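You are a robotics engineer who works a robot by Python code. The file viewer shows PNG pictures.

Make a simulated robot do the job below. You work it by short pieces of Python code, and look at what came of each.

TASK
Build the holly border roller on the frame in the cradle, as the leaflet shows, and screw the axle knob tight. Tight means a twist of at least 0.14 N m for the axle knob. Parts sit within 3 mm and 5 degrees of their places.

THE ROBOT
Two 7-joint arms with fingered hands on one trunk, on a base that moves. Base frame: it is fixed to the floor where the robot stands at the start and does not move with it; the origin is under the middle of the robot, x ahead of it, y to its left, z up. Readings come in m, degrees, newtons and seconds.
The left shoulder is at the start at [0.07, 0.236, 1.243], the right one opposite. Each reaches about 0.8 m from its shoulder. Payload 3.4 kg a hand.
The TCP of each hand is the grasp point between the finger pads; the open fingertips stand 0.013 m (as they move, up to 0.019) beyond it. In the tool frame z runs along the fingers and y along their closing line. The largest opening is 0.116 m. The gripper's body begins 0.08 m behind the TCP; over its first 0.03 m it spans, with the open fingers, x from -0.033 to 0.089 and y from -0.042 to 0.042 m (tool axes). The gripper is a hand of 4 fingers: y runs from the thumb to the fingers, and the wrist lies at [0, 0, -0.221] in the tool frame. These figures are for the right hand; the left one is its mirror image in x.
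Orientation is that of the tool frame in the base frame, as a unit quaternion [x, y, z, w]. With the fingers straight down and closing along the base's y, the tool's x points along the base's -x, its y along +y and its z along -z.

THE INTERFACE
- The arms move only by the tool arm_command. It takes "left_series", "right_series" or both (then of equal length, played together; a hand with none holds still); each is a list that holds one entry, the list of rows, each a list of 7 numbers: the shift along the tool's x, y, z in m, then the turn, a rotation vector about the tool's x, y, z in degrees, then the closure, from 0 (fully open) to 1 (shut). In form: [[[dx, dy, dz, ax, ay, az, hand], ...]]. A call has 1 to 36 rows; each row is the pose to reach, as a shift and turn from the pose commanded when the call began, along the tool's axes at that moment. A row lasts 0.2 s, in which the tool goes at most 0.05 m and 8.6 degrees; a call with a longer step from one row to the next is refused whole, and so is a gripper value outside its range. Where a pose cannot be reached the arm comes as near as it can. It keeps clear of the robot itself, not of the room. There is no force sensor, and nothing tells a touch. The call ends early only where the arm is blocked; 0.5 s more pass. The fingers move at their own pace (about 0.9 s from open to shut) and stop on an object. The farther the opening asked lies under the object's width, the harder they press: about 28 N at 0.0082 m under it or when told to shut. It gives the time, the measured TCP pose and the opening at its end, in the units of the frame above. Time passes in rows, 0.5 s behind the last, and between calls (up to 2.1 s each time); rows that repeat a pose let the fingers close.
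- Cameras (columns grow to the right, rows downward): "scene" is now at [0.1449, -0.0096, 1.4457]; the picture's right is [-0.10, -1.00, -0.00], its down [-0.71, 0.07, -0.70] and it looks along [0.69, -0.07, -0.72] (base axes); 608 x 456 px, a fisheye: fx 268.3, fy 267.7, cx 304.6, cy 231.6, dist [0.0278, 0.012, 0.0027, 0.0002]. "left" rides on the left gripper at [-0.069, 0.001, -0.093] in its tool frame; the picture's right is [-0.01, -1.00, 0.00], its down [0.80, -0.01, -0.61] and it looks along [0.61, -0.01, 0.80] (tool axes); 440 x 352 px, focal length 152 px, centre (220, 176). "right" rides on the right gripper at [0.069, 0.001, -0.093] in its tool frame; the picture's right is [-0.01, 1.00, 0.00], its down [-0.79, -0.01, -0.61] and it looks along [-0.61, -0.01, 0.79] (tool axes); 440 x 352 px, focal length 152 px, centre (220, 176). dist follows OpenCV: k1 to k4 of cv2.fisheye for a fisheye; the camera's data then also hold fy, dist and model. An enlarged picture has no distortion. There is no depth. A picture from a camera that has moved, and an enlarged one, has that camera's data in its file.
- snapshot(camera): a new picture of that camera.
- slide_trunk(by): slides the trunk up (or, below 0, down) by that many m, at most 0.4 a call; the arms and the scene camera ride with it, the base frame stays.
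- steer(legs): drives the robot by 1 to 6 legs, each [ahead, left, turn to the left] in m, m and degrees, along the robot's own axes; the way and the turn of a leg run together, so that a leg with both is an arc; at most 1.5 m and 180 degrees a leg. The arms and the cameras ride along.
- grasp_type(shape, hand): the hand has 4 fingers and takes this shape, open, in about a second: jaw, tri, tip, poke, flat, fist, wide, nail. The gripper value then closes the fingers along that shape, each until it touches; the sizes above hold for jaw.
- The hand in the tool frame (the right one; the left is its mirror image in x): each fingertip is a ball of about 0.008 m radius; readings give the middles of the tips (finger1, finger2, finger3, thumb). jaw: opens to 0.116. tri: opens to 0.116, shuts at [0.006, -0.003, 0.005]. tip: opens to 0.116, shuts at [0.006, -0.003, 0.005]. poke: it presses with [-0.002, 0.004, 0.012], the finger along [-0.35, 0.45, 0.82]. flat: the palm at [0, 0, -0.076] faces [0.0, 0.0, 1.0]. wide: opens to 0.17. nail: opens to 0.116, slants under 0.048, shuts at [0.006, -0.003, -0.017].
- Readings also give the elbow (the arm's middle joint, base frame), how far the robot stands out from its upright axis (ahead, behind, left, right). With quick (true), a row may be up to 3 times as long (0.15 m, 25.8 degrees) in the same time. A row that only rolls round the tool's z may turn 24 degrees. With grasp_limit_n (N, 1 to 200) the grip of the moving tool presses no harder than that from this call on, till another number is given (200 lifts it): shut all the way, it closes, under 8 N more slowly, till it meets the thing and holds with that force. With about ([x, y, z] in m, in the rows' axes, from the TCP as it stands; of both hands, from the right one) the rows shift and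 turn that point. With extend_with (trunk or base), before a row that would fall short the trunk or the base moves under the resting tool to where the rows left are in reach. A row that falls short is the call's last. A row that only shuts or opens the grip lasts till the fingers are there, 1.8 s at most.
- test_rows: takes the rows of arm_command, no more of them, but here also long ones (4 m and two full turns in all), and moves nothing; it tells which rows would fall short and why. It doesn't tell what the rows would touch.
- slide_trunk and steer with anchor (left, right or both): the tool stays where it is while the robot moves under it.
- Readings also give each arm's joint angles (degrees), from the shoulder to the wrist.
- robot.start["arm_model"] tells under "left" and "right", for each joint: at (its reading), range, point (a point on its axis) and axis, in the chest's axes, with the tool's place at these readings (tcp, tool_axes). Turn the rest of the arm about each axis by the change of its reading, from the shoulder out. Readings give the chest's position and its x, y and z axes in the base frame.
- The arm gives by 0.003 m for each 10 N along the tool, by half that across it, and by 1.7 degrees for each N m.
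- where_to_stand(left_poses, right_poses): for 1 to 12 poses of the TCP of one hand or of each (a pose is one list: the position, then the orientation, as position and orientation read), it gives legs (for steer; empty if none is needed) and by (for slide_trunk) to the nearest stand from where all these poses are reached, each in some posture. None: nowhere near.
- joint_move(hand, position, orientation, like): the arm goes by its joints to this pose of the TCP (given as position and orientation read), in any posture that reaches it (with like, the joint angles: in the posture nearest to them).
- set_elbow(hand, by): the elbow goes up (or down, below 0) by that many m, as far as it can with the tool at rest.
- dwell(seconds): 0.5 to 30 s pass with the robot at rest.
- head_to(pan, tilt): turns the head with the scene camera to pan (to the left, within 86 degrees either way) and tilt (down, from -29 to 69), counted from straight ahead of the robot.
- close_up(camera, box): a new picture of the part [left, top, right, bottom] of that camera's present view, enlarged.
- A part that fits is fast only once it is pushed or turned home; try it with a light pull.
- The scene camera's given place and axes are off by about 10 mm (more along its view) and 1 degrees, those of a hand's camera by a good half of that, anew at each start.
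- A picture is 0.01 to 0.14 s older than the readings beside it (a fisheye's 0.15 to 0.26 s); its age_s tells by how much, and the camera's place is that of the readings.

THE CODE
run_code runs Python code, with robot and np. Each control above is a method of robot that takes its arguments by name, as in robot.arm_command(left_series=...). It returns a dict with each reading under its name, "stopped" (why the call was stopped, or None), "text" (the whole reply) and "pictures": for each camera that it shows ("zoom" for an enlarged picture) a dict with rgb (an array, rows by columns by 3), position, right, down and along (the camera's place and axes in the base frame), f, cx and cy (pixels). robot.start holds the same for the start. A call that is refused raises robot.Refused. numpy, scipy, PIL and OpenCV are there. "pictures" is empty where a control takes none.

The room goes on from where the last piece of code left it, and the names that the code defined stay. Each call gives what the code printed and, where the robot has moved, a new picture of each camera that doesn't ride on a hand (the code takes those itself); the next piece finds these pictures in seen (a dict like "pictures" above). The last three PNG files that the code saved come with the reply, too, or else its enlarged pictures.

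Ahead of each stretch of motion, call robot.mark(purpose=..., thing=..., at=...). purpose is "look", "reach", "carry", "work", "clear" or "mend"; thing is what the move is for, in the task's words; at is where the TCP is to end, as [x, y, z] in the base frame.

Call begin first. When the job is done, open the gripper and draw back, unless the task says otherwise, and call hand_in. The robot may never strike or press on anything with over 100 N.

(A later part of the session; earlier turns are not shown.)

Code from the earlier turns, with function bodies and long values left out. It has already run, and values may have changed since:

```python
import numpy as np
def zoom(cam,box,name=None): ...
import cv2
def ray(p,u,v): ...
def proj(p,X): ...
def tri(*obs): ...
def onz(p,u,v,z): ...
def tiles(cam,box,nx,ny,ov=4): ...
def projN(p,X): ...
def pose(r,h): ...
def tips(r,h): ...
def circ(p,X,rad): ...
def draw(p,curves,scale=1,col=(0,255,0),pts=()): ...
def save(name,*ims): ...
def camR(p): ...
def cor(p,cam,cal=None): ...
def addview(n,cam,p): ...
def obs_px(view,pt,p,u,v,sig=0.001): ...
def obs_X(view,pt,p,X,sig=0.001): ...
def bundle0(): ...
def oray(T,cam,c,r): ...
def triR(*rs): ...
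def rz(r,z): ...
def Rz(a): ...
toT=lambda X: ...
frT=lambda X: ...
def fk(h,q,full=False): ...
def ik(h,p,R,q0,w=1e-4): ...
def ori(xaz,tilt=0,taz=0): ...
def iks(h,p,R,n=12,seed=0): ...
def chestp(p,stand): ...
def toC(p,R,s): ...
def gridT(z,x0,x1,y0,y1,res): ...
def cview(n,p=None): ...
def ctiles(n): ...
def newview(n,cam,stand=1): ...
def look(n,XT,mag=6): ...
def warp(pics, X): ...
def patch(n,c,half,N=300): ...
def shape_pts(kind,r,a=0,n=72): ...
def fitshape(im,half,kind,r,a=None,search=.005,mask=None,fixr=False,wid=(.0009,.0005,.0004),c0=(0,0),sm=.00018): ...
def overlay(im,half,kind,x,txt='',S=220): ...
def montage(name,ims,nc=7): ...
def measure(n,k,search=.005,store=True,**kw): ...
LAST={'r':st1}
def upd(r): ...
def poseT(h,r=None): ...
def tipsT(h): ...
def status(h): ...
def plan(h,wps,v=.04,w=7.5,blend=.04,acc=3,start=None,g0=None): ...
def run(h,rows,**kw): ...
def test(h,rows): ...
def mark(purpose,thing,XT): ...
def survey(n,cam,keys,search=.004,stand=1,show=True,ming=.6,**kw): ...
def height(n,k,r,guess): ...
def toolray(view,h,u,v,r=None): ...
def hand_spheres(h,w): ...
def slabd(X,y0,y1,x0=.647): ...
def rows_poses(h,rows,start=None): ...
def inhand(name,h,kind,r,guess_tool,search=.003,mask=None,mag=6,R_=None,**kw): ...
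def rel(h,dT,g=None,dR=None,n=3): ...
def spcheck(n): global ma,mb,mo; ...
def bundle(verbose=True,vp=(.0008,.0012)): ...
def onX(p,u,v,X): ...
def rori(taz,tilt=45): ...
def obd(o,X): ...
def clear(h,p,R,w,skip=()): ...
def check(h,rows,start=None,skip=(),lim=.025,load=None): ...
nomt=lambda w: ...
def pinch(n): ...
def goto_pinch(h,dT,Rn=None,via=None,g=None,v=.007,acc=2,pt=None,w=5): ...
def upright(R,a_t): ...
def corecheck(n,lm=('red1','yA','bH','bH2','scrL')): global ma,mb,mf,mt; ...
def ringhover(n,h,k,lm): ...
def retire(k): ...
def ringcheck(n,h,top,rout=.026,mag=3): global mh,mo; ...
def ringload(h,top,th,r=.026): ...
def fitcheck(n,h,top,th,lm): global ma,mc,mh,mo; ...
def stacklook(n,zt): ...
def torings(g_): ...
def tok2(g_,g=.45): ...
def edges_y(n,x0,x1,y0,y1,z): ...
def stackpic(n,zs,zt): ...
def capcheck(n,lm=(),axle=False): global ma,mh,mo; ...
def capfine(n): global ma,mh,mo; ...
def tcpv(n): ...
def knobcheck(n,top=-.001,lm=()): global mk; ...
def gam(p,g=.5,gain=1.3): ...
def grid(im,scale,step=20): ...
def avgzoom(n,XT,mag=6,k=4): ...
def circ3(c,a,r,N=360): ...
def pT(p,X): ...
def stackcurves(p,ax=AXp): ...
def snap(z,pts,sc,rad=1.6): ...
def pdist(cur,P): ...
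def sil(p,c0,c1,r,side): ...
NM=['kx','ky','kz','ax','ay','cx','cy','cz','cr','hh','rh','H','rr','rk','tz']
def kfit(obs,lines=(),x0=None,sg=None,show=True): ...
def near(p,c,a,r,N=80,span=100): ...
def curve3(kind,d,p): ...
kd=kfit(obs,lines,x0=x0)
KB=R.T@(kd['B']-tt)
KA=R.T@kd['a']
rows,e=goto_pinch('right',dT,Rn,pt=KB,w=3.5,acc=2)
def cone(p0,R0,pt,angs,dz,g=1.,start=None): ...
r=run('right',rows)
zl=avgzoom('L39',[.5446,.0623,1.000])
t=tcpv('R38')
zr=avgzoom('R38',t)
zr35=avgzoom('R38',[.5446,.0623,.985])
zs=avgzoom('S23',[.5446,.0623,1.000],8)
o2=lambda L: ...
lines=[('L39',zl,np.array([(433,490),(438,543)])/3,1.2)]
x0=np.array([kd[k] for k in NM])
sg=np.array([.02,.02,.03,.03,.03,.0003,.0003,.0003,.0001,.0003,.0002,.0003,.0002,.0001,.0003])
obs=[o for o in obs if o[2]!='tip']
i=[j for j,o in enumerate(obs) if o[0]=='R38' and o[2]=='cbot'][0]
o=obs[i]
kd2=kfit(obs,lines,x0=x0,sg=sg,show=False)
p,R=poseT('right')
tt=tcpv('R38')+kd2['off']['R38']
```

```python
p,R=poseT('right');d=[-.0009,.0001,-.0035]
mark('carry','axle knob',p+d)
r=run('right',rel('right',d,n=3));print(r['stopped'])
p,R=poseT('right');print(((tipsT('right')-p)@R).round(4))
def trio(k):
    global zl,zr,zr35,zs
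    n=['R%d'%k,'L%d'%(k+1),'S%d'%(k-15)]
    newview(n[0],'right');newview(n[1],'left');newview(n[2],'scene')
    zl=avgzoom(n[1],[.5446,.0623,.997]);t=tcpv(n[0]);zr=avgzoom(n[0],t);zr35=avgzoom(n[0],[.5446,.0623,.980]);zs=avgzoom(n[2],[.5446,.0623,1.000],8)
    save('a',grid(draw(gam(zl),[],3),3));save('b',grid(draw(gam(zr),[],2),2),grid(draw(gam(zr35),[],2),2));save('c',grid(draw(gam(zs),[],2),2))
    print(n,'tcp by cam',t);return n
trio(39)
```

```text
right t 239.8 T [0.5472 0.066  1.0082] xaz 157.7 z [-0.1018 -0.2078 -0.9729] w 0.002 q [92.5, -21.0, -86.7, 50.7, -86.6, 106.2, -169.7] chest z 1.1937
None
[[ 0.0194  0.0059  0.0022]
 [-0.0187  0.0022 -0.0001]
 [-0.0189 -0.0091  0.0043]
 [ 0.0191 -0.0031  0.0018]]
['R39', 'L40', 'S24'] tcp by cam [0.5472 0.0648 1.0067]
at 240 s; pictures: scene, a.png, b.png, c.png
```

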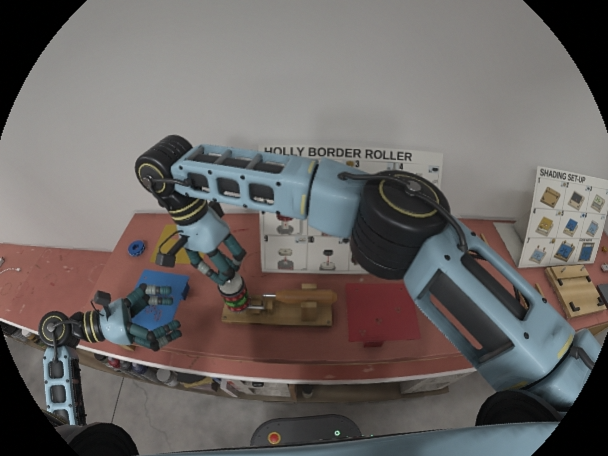

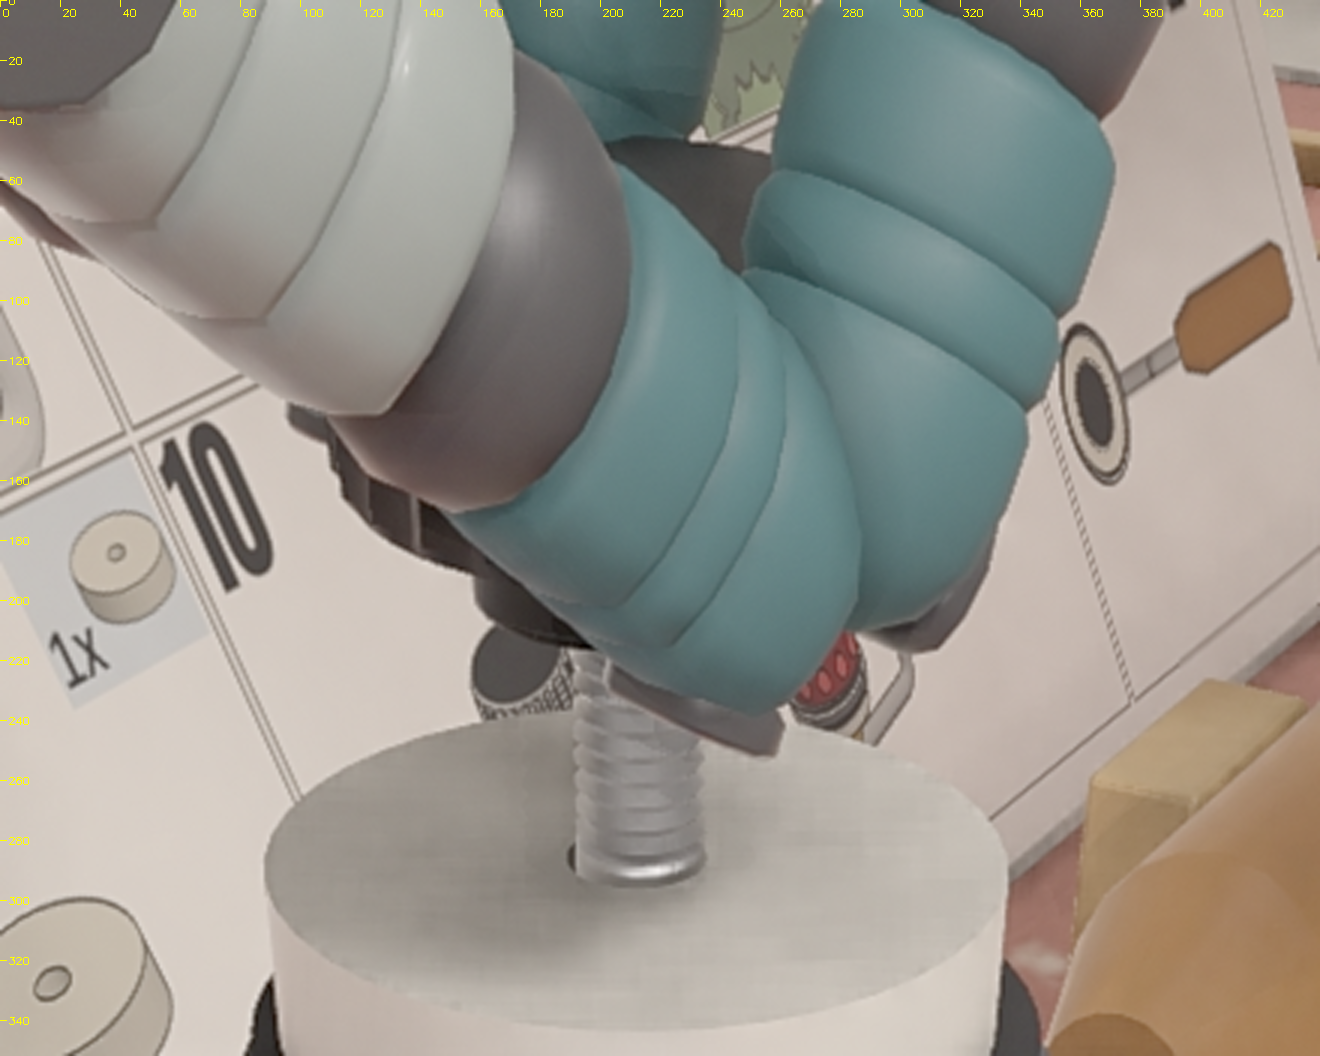

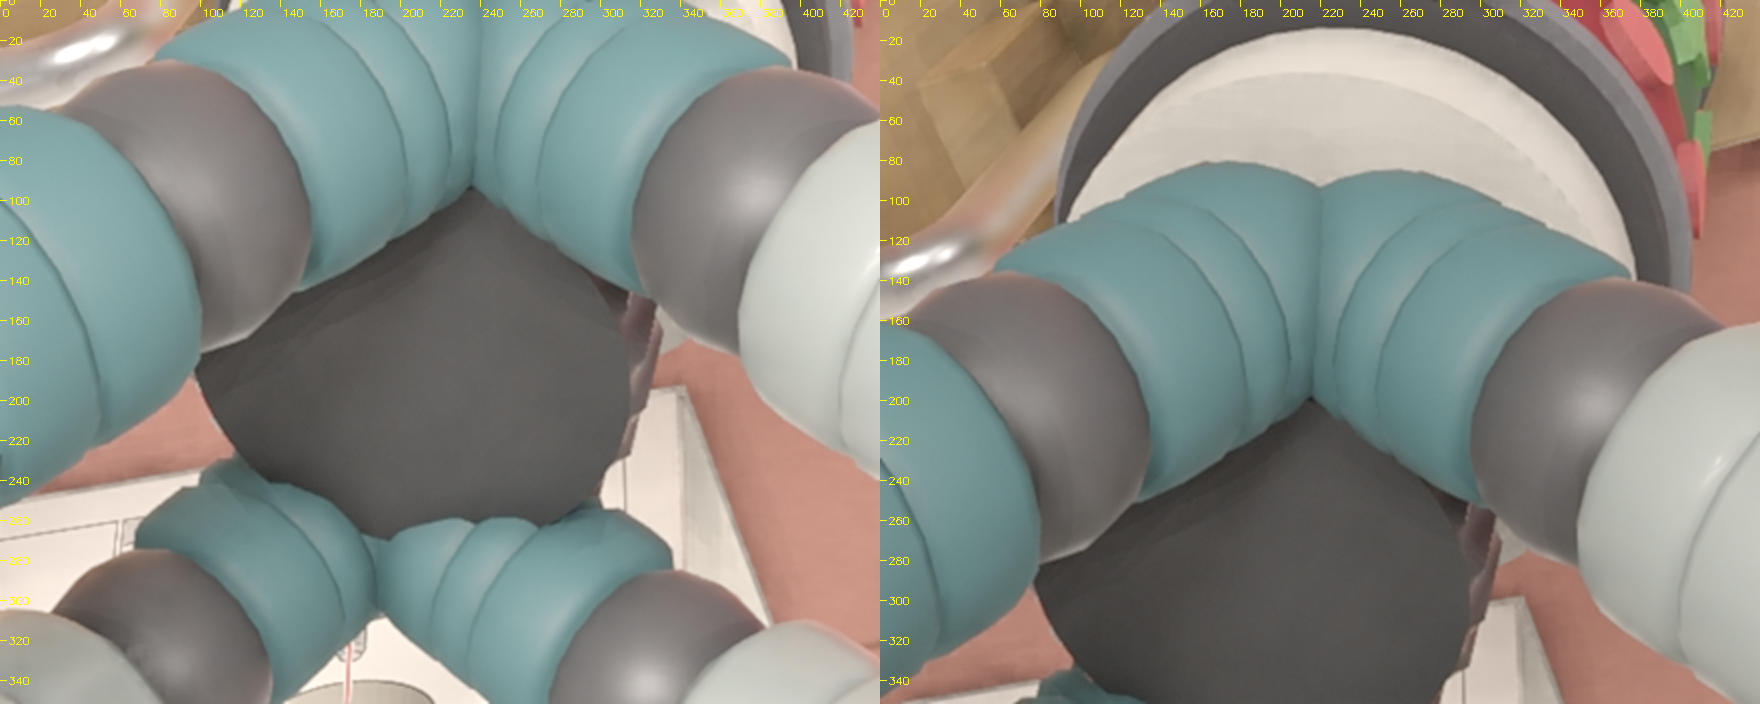

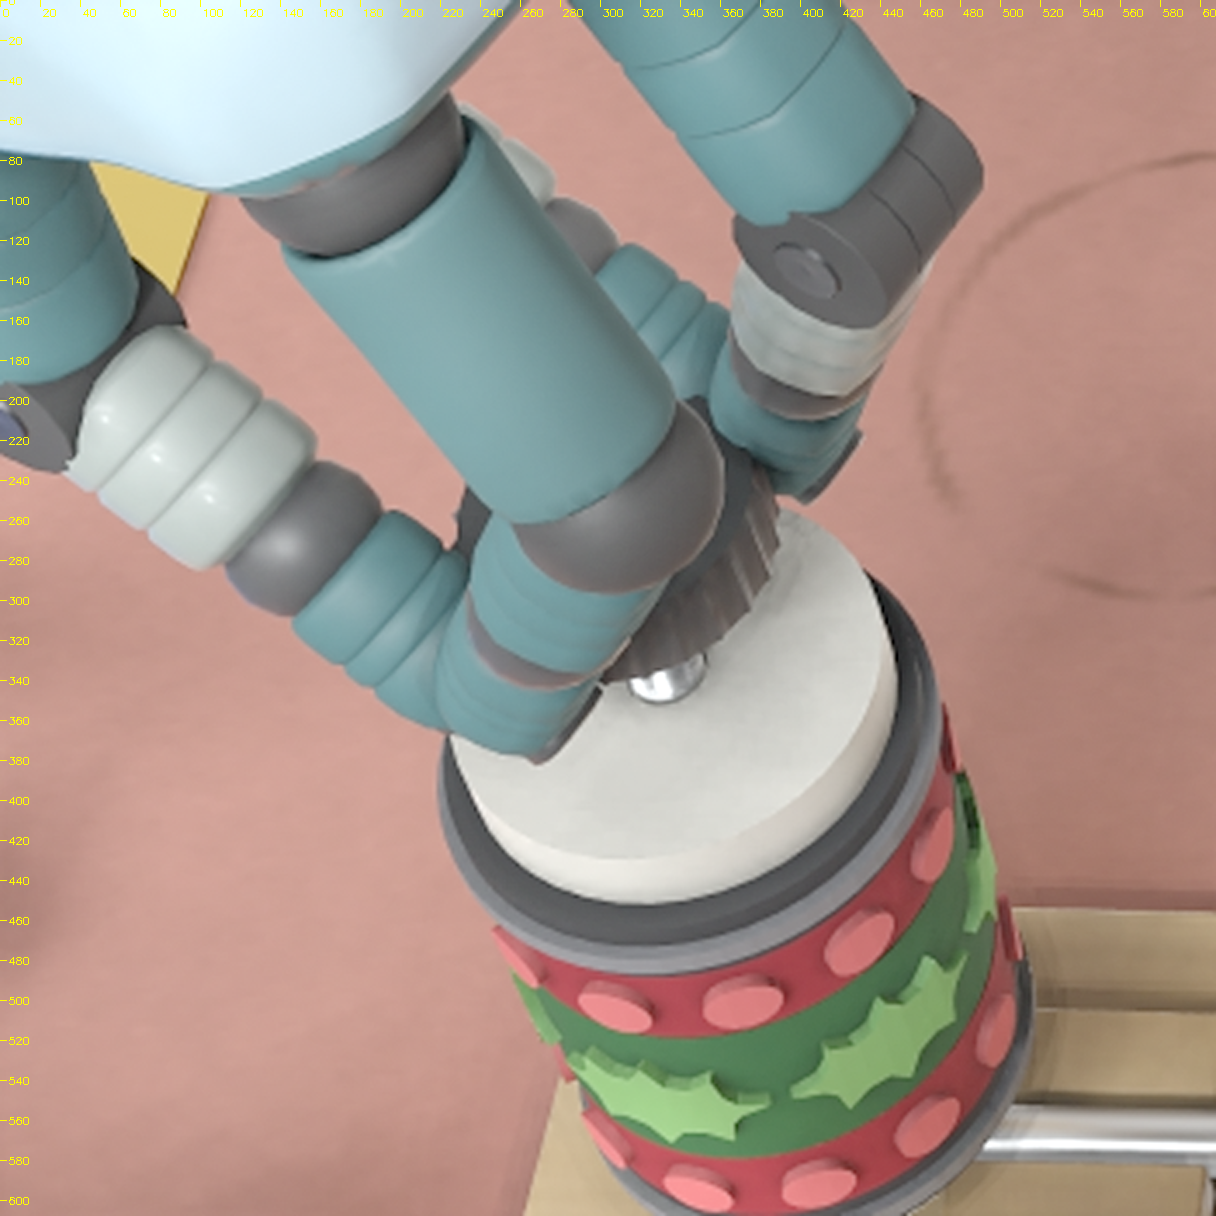

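```python
def sh(L,d): return [(x+d[0],y+d[1]) for x,y in L]
nR,nL,nS='R39','L40','S24'
obs=[(nL,zl,'asilL',np.array([(575,720),(576,770),(577,825)])/3,.5),(nL,zl,'asilR',np.array([(703,770),(703,795),(703,825)])/3,.5),
(nL,zl,'ctop',snap(zl,[(265,868),(274,833),(310,795),(350,769),(400,748),(480,724)],3,2),.6),
(nL,zl,'ctop',snap(zl,[(800,729),(890,755),(950,788),(983,816),(1001,843),(1008,875)],3,2),.6),
(nL,zl,'kbot',snap(zl,sh([(368,503),(390,527),(415,542),(445,554),(480,566)],(-19,3)),3),1.),
(nL,zl,'hsilL',snap(zl,sh([(493,578),(493,588),(494,598)],(-18,3)),3),.5),
(nL,zl,'hbot',snap(zl,sh([(498,613),(510,624),(530,633),(560,641),(590,645),(605,647)],(-18,2)),3),.5),
(nL,zl,'ktop',snap(zl,[(710,143),(735,146),(765,152)],3),.7),
(nR,zr,'ktop',snap(zr,[(198,381),(205,402),(214,420),(225,437),(234,448),(248,465),(261,476)],2),.6),
(nR,zr,'ktop',snap(zr,[(585,272),(602,297),(616,326),(625,356),(629,389),(625,419),(615,449),(603,476),(588,496),(568,514)],2),.9),
(nR,zr35,'cbot',snap(zr35,o2([(1160,93),(1210,57),(1270,35),(1340,28),(1410,37),(1480,65),(1540,110),(1590,165),(1620,220),(1633,260)]),2,2.5),.7),
(nR,zr35,'ctop',snap(zr35,o2([(1210,90),(1260,76),(1310,72),(1380,80),(1450,105),(1515,147),(1565,202)]),2,3),1.2),
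(nS,zs,'ktop',snap(zs,[(468,488),(459,515),(458,540)],2),1.5),
(nS,zs,'kbot',snap(zs,[(618,680),(658,676),(698,656),(743,620),(770,578),(780,538)],2,2),1.5),
(nS,zs,'cbot',snap(zs,sh([(488,831),(528,871),(588,897),(648,904),(718,892),(788,858),(848,801),(883,746)],(-2,0)),2,2.5),.6),
(nS,zs,'ctop',snap(zs,sh([(548,844),(608,858),(688,851),(768,816),(838,756),(878,691)],(-2,0)),2,2.5),1.)]
x0=np.array([kd2[k] for k in NM]);x0[2]-=.003;sg=np.array([.02,.02,.03,.008,.008,.0002,.0002,.0002,.0001,.0002,.0001,.0001,.0002,.0001,.0003])
kd3=kfit(obs,[],x0=x0,sg=sg)
q=np.array(LAST['r']['right_joints']) if 'right_joints' in LAST['r'] else None
print([k for k in LAST['r'].keys()])
```

```text
cost 19.8 n 125 {'kx': '545.91±0.17', 'ky': '62.91±0.20', 'kz': '1010.67±0.21', 'ax': '-0.87±0.33', 'ay': '1.44±0.25', 'cx': '0.14±0.11', 'cy': '0.20±0.17', 'cz': '981.44±0.19', 'cr': '23.05±0.06', 'hh': '10.74±0.12', 'rh': '8.06±0.08', 'H': '15.99±0.07', 'rr': '15.37±0.13', 'rk': '14.99±0.07', 'tz': '993.54±0.30'}
L40 [-1.22  0.41  1.07]
R39 [-0.4  -0.55  0.95]
S24 [ 0.14 -0.14 -0.95]
bottom centre rel. axle tip (mm) [1.55 0.21 1.14] lean 1.7 deg
['L40 asilL 0.4', 'L40 asilR 0.5', 'L40 ctop 0.2', 'L40 ctop 0.5', 'L40 kbot 0.3', 'L40 hsilL 0.5', 'L40 hbot 0.5', 'L40 ktop 0.5', 'R39 ktop 0.2', 'R39 ktop 1.0', 'R39 cbot 0.3', 'R39 ctop 0.5', 'S24 ktop 0.6', 'S24 kbot 1.2', 'S24 cbot 0.6', 'S24 ctop 0.3'] []
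['stopped', 'text', 't', 'left_position', 'left_orientation', 'left_grip_width', 'left_shape', 'left_fingertips', 'left_joint angles', 'left_elbow', 'right_position', 'right_orientation', 'right_grip_width', 'right_shape', 'right_fingertips', 'right_joint angles', 'right_elbow', "right joints allow a turn about the tool's z of", 'trunk travel left (down, up)', 'robot x, y, heading', 'stands out', 'chest position', 'chest axes', 'head pan, tilt', 'pictures']
at 240 s; pictures: a.png, b.png
```

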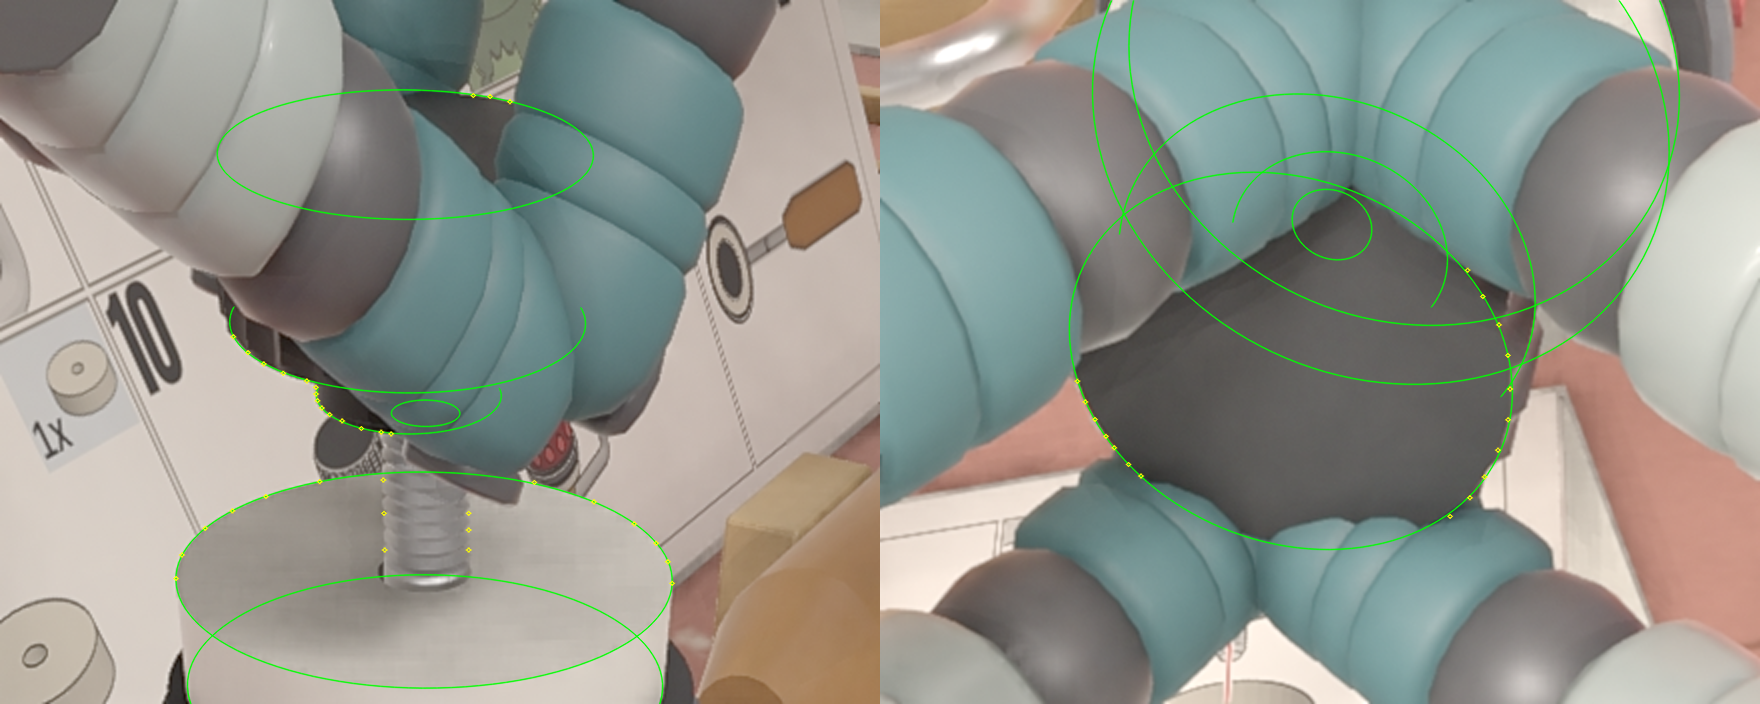

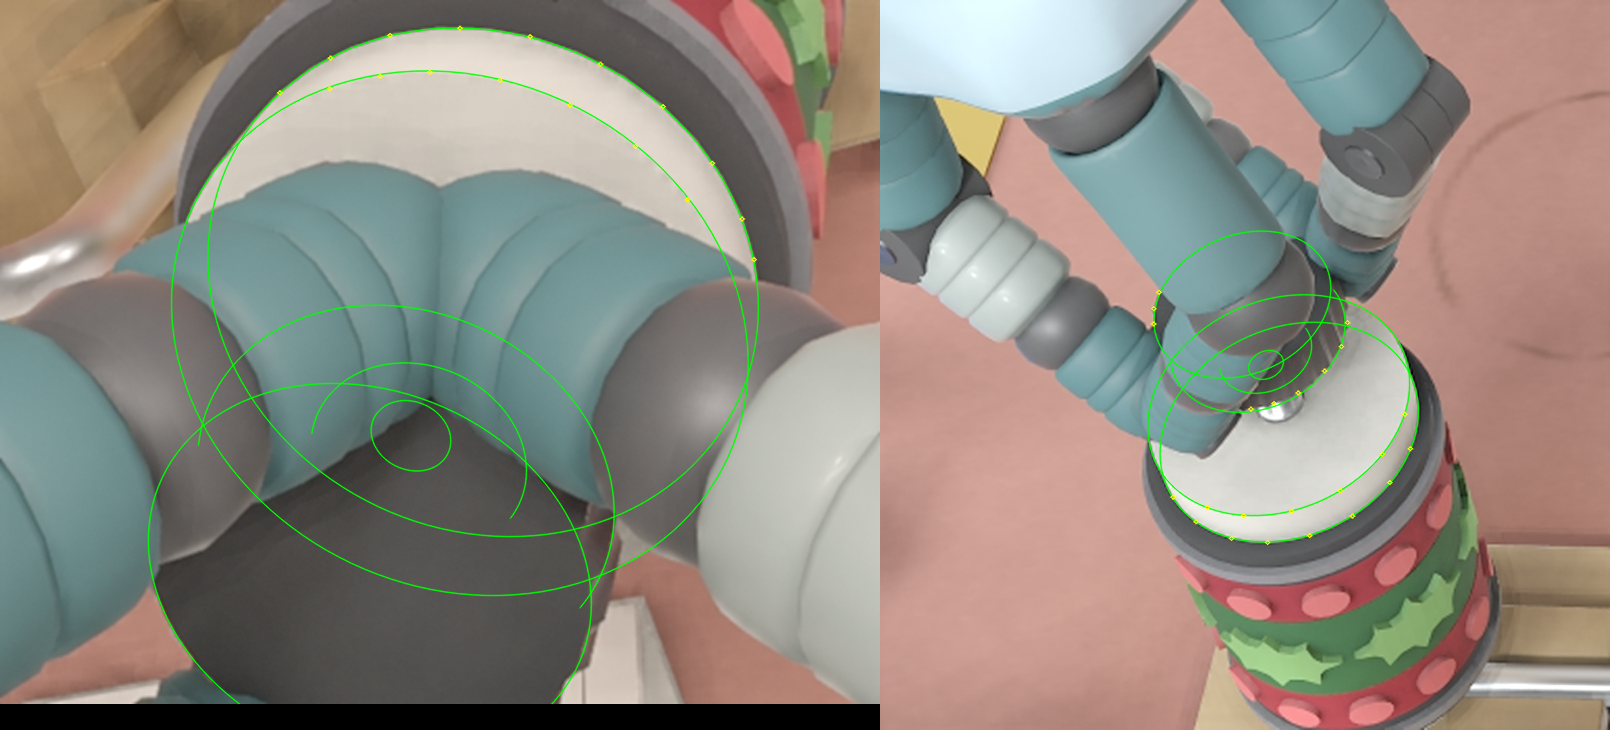

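```python
p,R=poseT('right');d=[-.0016,-.0003,0]
mark('carry','axle knob',p+d)
r=run('right',rel('right',d,n=2));print(r['stopped'])
old=(obs,zl,zr,zr35,zs)
n3=trio(40)
def track(z0,z1,P,half=14,srch=22):
    "shift of the neighbourhood of points P from picture z0 to z1"
    a=np.asarray(z0['rgb'],np.float32)**.5;b=np.asarray(z1['rgb'],np.float32)**.5;H,W=a.shape[:2]
    l,t=np.maximum(np.floor(P.min(0)-half/2),0).astype(int);r_,bt=np.ceil(P.max(0)+half/2).astype(int)
    bp=np.pad(b,((srch,srch),(srch,srch),(0,0)),mode='edge');T_=a[t:bt,l:r_];S=bp[t:t+T_.shape[0]+2*srch,l:l+T_.shape[1]+2*srch]
    c=cv2.matchTemplate(S,T_,cv2.TM_CCOEFF_NORMED);j,i=np.unravel_index(c.argmax(),c.shape);return np.array([i-srch,j-srch]),c.max()
def retrack(old,n3):
    obs0=old[0];mp={id(a):b for a,b in zip(old[1:],(zl,zr,zr35,zs))};out=[]
    for n,z,kind,P,s in obs0:
        z1=mp[id(z)];d,c=track(z,z1,P);n1=n3['RLS'.index(n[0])];Q=P+d
        Q=snap(z1,Q,1,1.6) if kind[:4]!='asil' else Q
        if c<.85: print('weak',n,kind,d,round(float(c),2))
        out.append((n1,z1,kind,Q,s))
    return out
obs=retrack(old,n3)
x0=np.array([kd3[k] for k in NM]);x0[3:5]=[-.012,.02]
kd4=kfit(obs,[],x0=x0,sg=sg)
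```

```text
right t 240.6 T [0.5452 0.0648 1.0074] xaz 157.7 z [-0.1018 -0.2078 -0.9729] w 0.002 q [92.4, -20.5, -86.6, 51.8, -86.5, 106.2, -169.0] chest z 1.1937
None
['R40', 'L41', 'S25'] tcp by cam [0.5465 0.064  1.007 ]
weak L40 ctop [ 2 -1] 0.78
weak L40 hsilL [15  3] 0.8
weak L40 hbot [ 6 -4] 0.7
weak S24 ctop [0 2] 0.84
cost 103.3 n 125 {'kx': '544.50±0.17', 'ky': '61.93±0.20', 'kz': '1010.30±0.21', 'ax': '-0.64±0.34', 'ay': '0.78±0.25', 'cx': '0.22±0.11', 'cy': '0.19±0.17', 'cz': '981.40±0.19', 'cr': '23.02±0.06', 'hh': '11.01±0.12', 'rh': '8.05±0.08', 'H': '15.67±0.07', 'rr': '15.35±0.13', 'rk': '15.10±0.07', 'tz': '993.54±0.30'}
L41 [-1.29  0.59  0.7 ]
R40 [-1.22 -0.55  0.69]
S25 [ 0.03 -0.28 -0.29]
bottom centre rel. axle tip (mm) [ 0.07 -0.59  1.09] lean 1.0 deg
['L41 asilL 0.3', 'L41 asilR 0.2', 'L41 ctop 0.3', 'L41 ctop 0.6', 'L41 kbot 0.8', 'L41 hsilL 2.8', 'L41 hbot 4.3', 'L41 ktop 0.6', 'R40 ktop 0.2', 'R40 ktop 1.5', 'R40 cbot 0.7', 'R40 ctop 1.2', 'S25 ktop 0.6', 'S25 kbot 0.7', 'S25 cbot 0.3', 'S25 ctop 0.2'] []
at 241 s; pictures: scene, c.png, a.png, b.png
```

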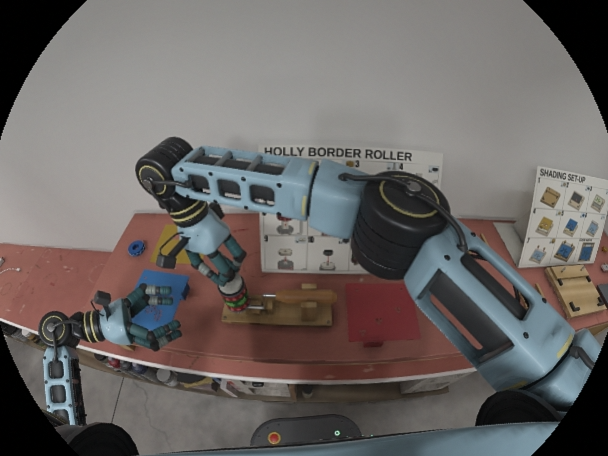

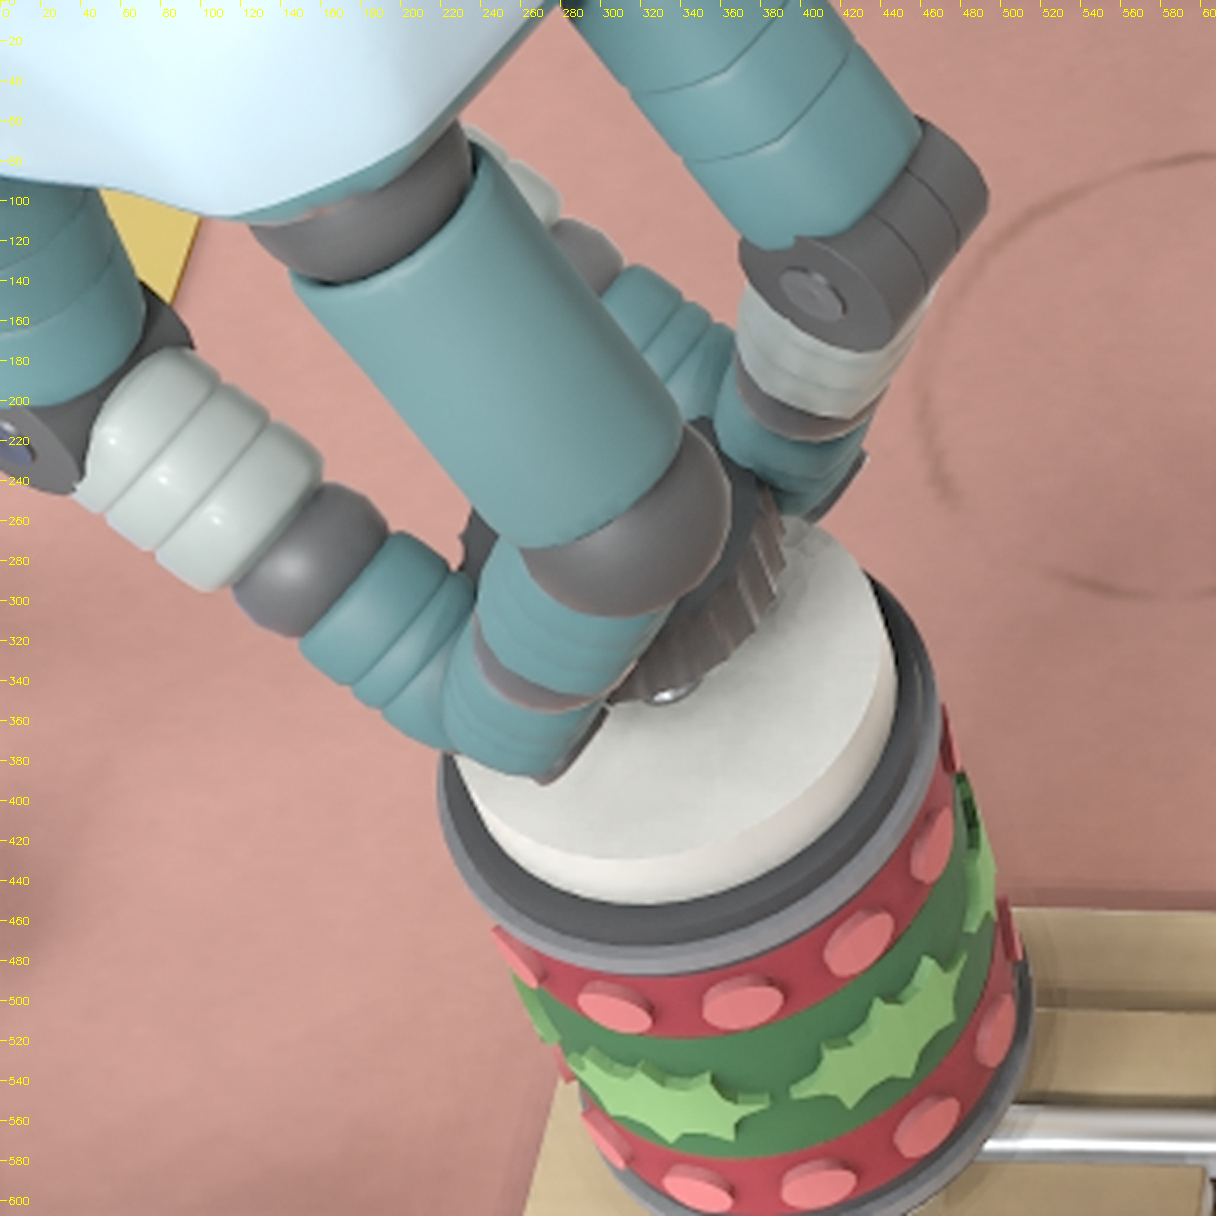

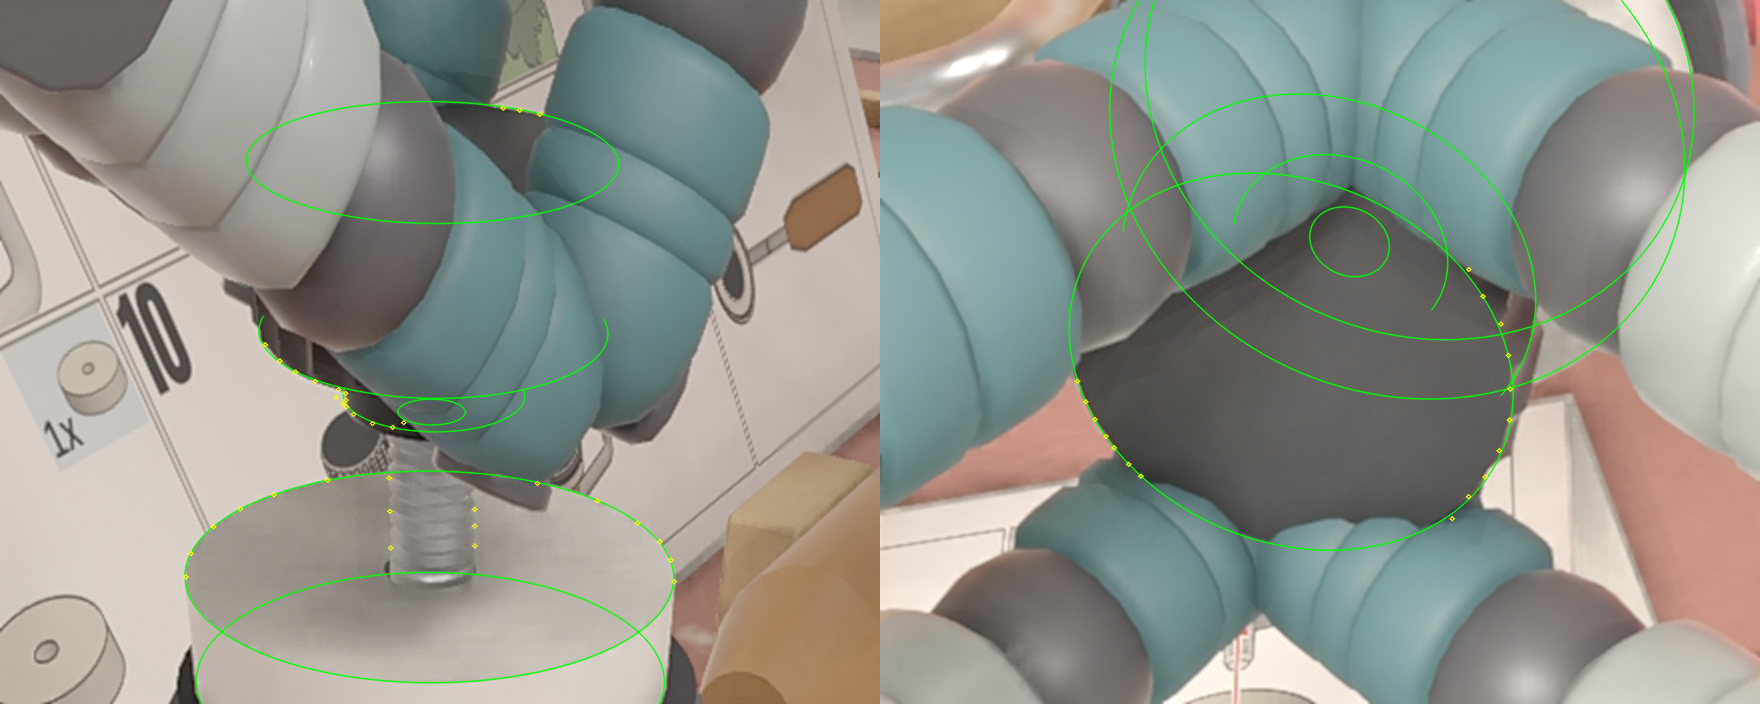

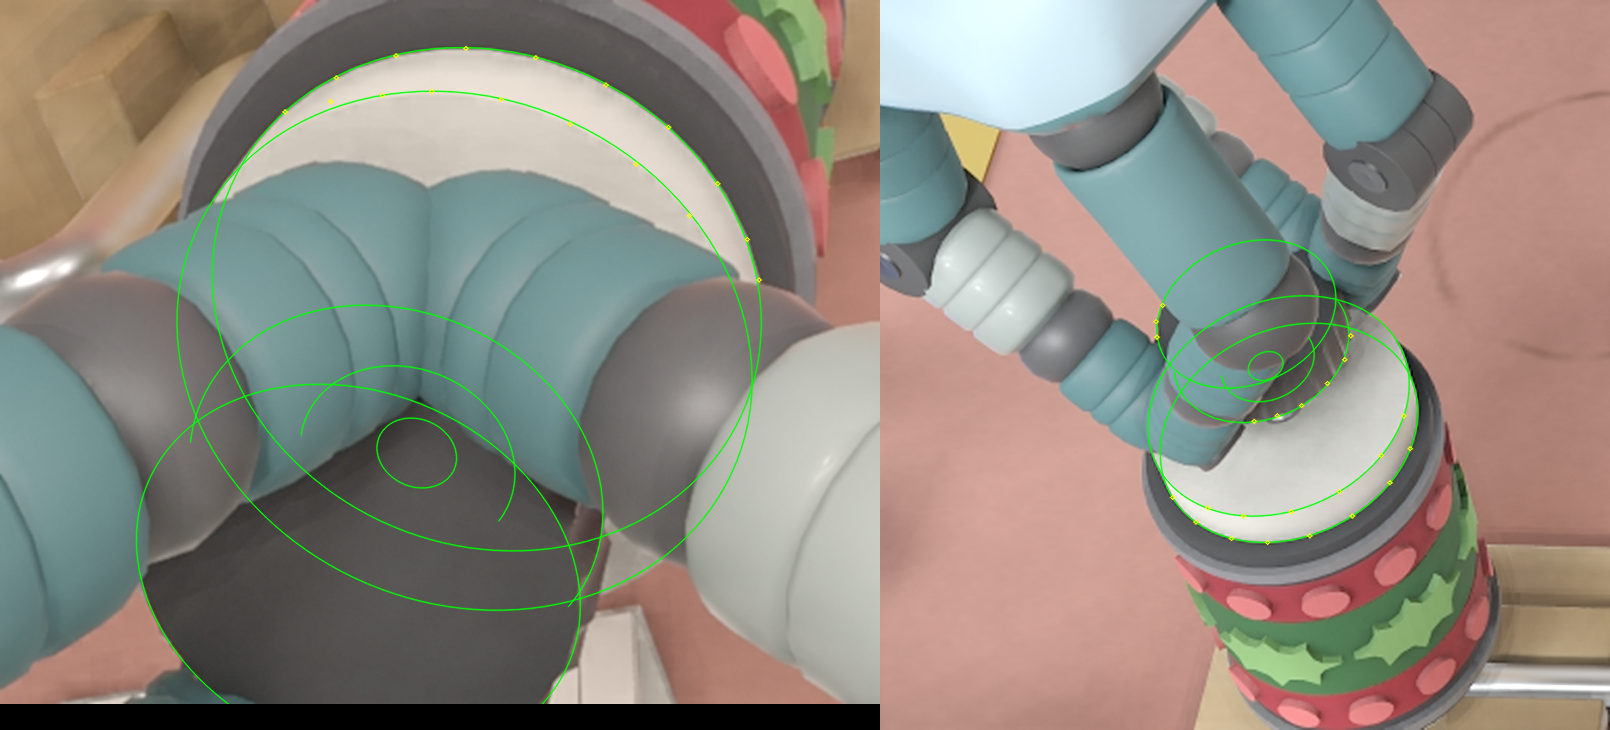

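```python
p,R=poseT('right');d=[0,.0001,-.0035]
mark('carry','axle knob',p+d)
r=run('right',rel('right',d,n=4));print(r['stopped'])
p,R=poseT('right');print(((tipsT('right')-p)@R).round(4))
old=([o for o in obs if o[2] not in('hsilL','hbot')],zl,zr,zr35,zs)
n3=trio(41)
obs=retrack(old,n3)
x0=np.array([kd3[k] for k in NM]);x0[:5]=[.5446,.0623,1.007,-.012,.02]
kd5=kfit(obs,[],x0=x0,sg=sg,loss='soft_l1')
save('c',grid(draw(gam(zl),[],3),3))
```

```text
right t 241.6 T [0.5454 0.0649 1.0022] xaz 157.7 z [-0.1018 -0.2078 -0.9729] w 0.0027 q [92.0, -20.6, -87.0, 51.7, -86.7, 105.8, -169.1] chest z 1.1936
None
[[ 0.0194  0.0059  0.0022]
 [-0.018   0.0008  0.0003]
 [-0.0189 -0.008   0.0034]
 [ 0.0191 -0.0031  0.0018]]
['R41', 'L42', 'S26'] tcp by cam [0.5456 0.0642 1.0023]
weak L41 asilL [-2  8] 0.45
weak L41 asilR [ 14 -17] 0.65
weak L41 ctop [-2 18] 0.75
weak L41 kbot [-13  22] 0.8
weak L41 ktop [-2 22] 0.33
cost 205.3 n 116 {'kx': '545.37±0.31', 'ky': '62.50±0.31', 'kz': '1007.83±0.01', 'ax': '-0.73±0.44', 'ay': '1.54±0.43', 'cx': '0.94±0.29', 'cy': '0.36±0.27', 'cz': '981.39±0.15', 'cr': '22.94±0.10', 'hh': '10.78±0.19', 'rh': '8.06±0.10', 'H': '15.99±0.10', 'rr': '15.76±0.25', 'rk': '15.01±0.09', 'tz': '993.54±0.30'}
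L42 [ 3.56 -3.67  0.15]
R41 [ 0.15 -0.03  3.09]
S26 [ 0.25 -0.12  0.2 ]
bottom centre rel. axle tip (mm) [ 0.97 -0.23 -1.69] lean 1.7 deg
['L42 asilL 1.8', 'L42 asilR 25.8', 'L42 ctop 6.6', 'L42 ctop 6.6', 'L42 kbot 0.8', 'L42 ktop 1.9', 'R41 ktop 0.4', 'R41 ktop 2.0', 'R41 cbot 1.1', 'R41 ctop 3.9', 'S26 ktop 0.5', 'S26 kbot 0.8', 'S26 cbot 0.2', 'S26 ctop 0.4'] []
at 242 s; pictures: scene, a.png, b.png, c.png
```

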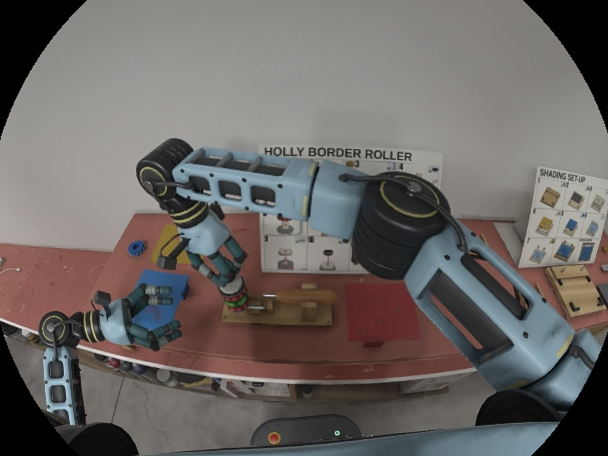

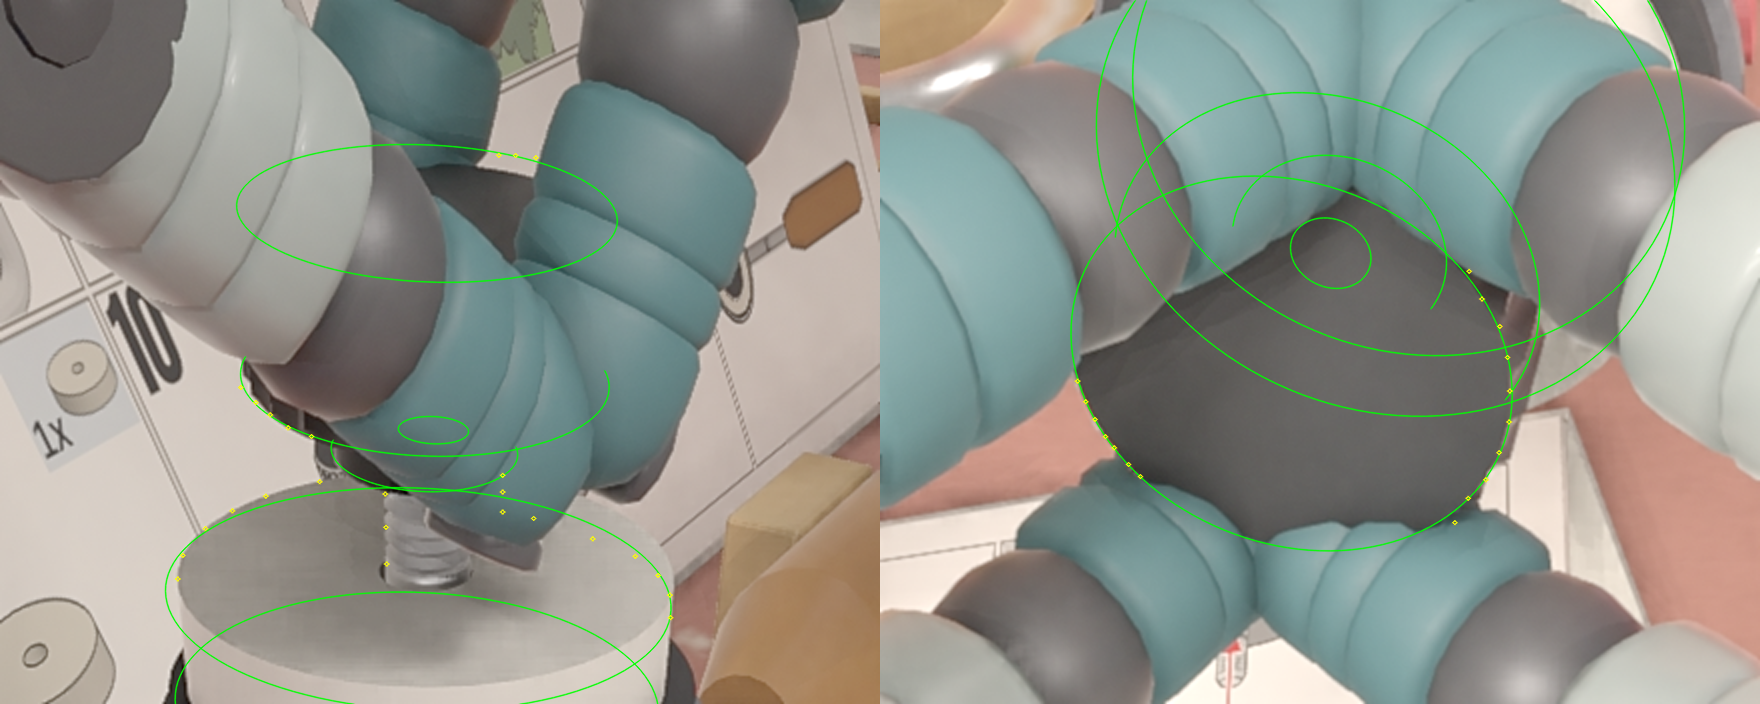

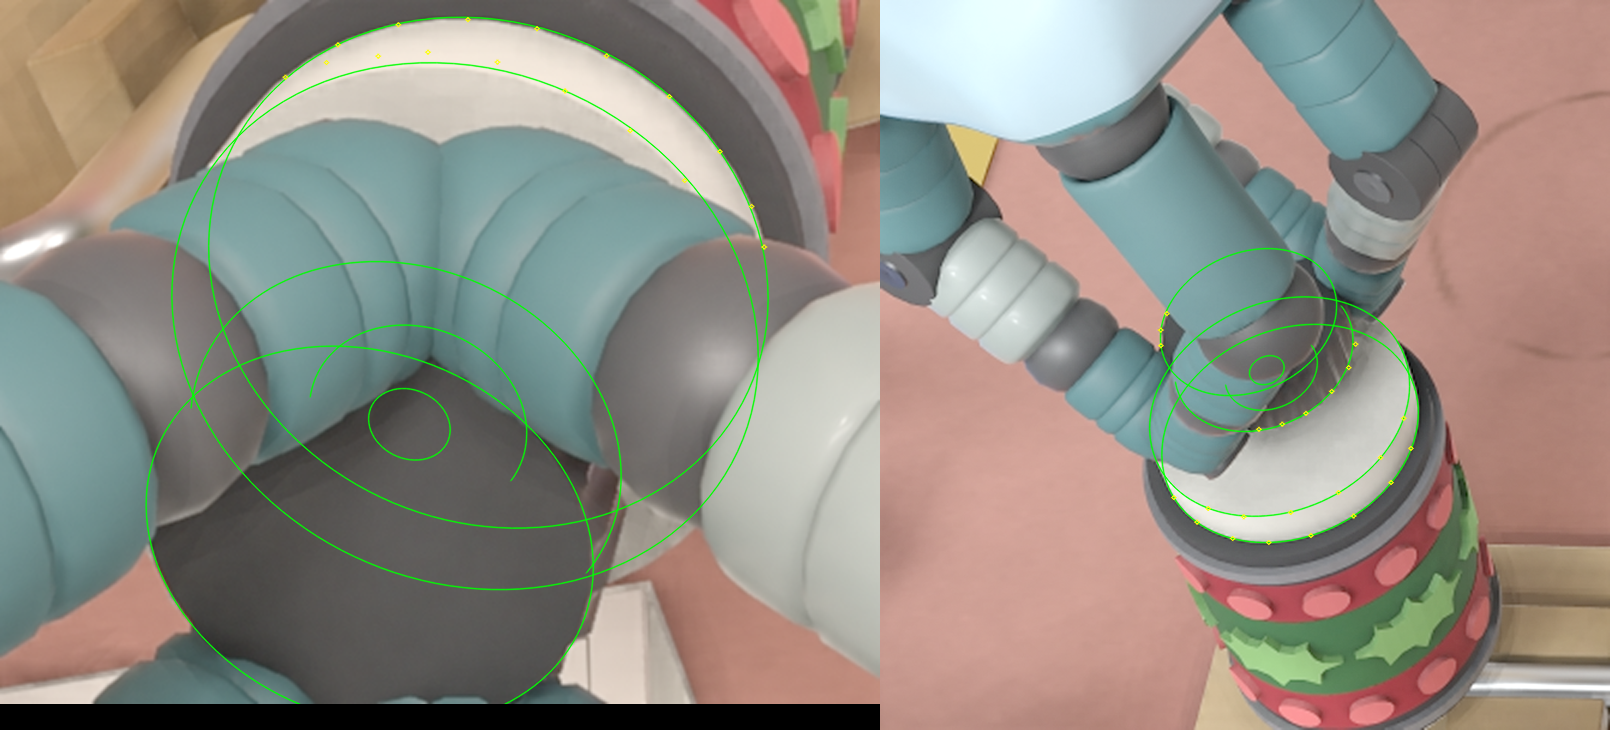

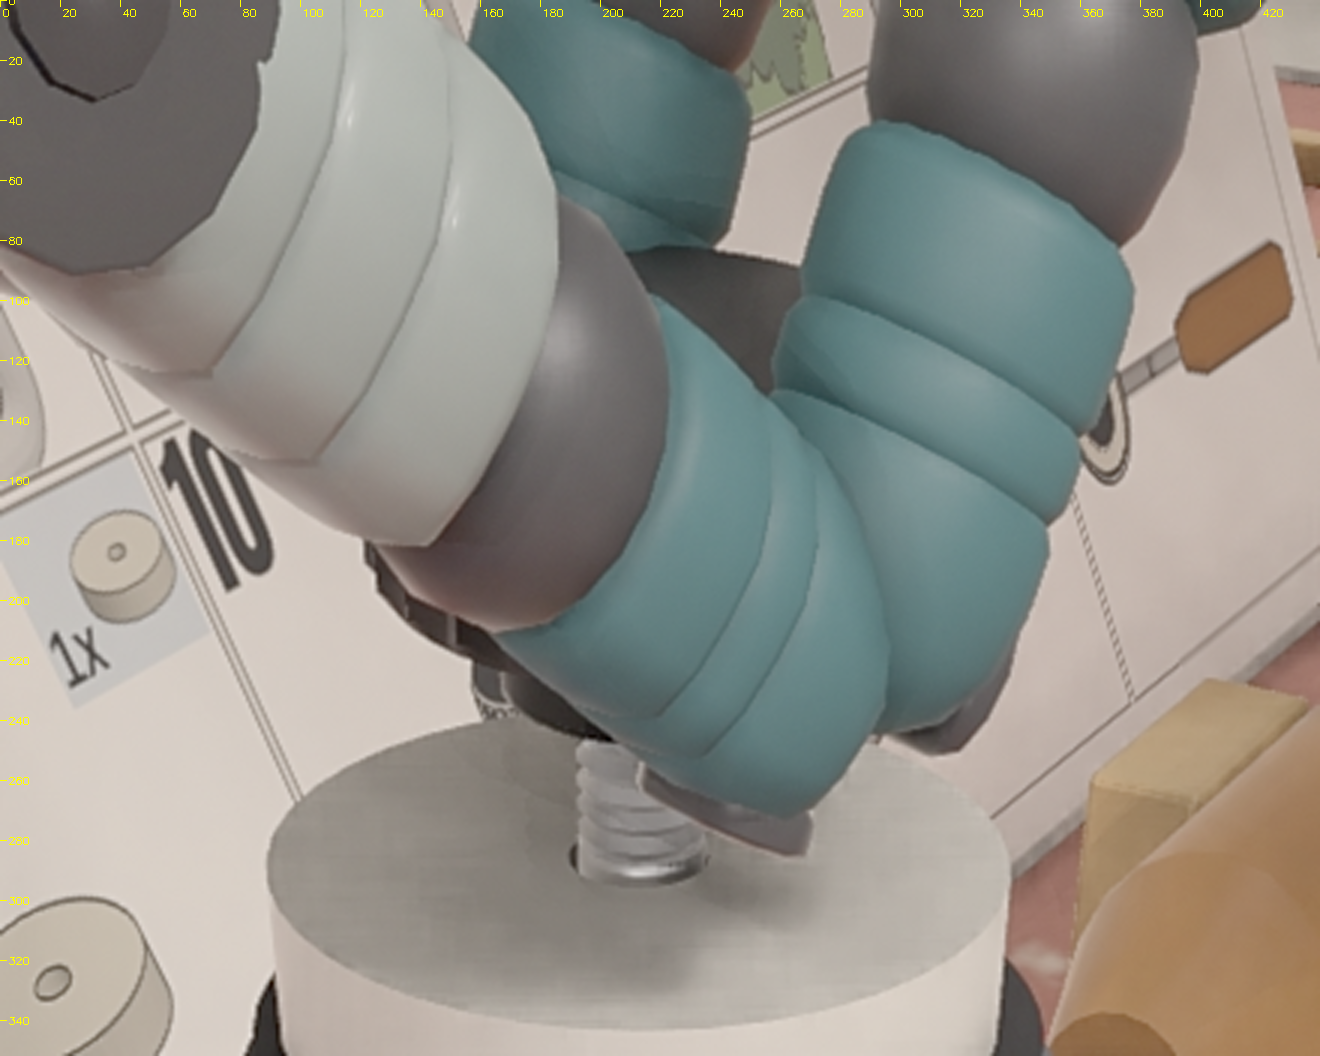

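```python
p,R=poseT('right');KB=np.array([.0003,.0013,.013])
N=18;s=np.r_[2,5,7.5,[7.7]*12,7,4.1,2];s=np.cumsum(s)/np.sum(s)
rows=cone(p,R,KB,120*s,-.001*s)
test('right',rows);check('right',rows,lim=.04)
pe=rows_poses('right',rows,None)[-1][0]
mark('work','axle knob',pe)
r=run('right',rows);print(r['stopped'])
p,R=poseT('right');print(((tipsT('right')-p)@R).round(4));print('B',p+R@KB)
n3=trio(42)
```

```text
18 rows: every row is in reach
right fingertips at the last pose, as now bent (base frame): [[0.509, 0.25, 0.999], [0.484, 0.22, 1.002], [0.476, 0.226, 1.0], [0.501, 0.255, 1.001]]
clearance {'axle': 0.0081, 'corep': 0.0201, 'stack': 0.0132, 'capon': 0.0042}
right t 245.7 T [0.5444 0.062  1.0001] xaz 37.9 z [-0.1337  0.1874 -0.9732] w 0.002 q [90.9, 1.5, -86.3, 80.1, -81.2, 83.7, -43.8] chest z 1.19
None
[[ 0.0194  0.0059  0.0022]
 [-0.0189  0.0007  0.0014]
 [-0.0189 -0.008   0.0034]
 [ 0.019  -0.0013  0.0024]]
B [0.5437 0.0636 0.9872]
['R42', 'L43', 'S27'] tcp by cam [0.5443 0.0603 1.    ]
at 246 s; pictures: scene, a.png, b.png, c.png
```

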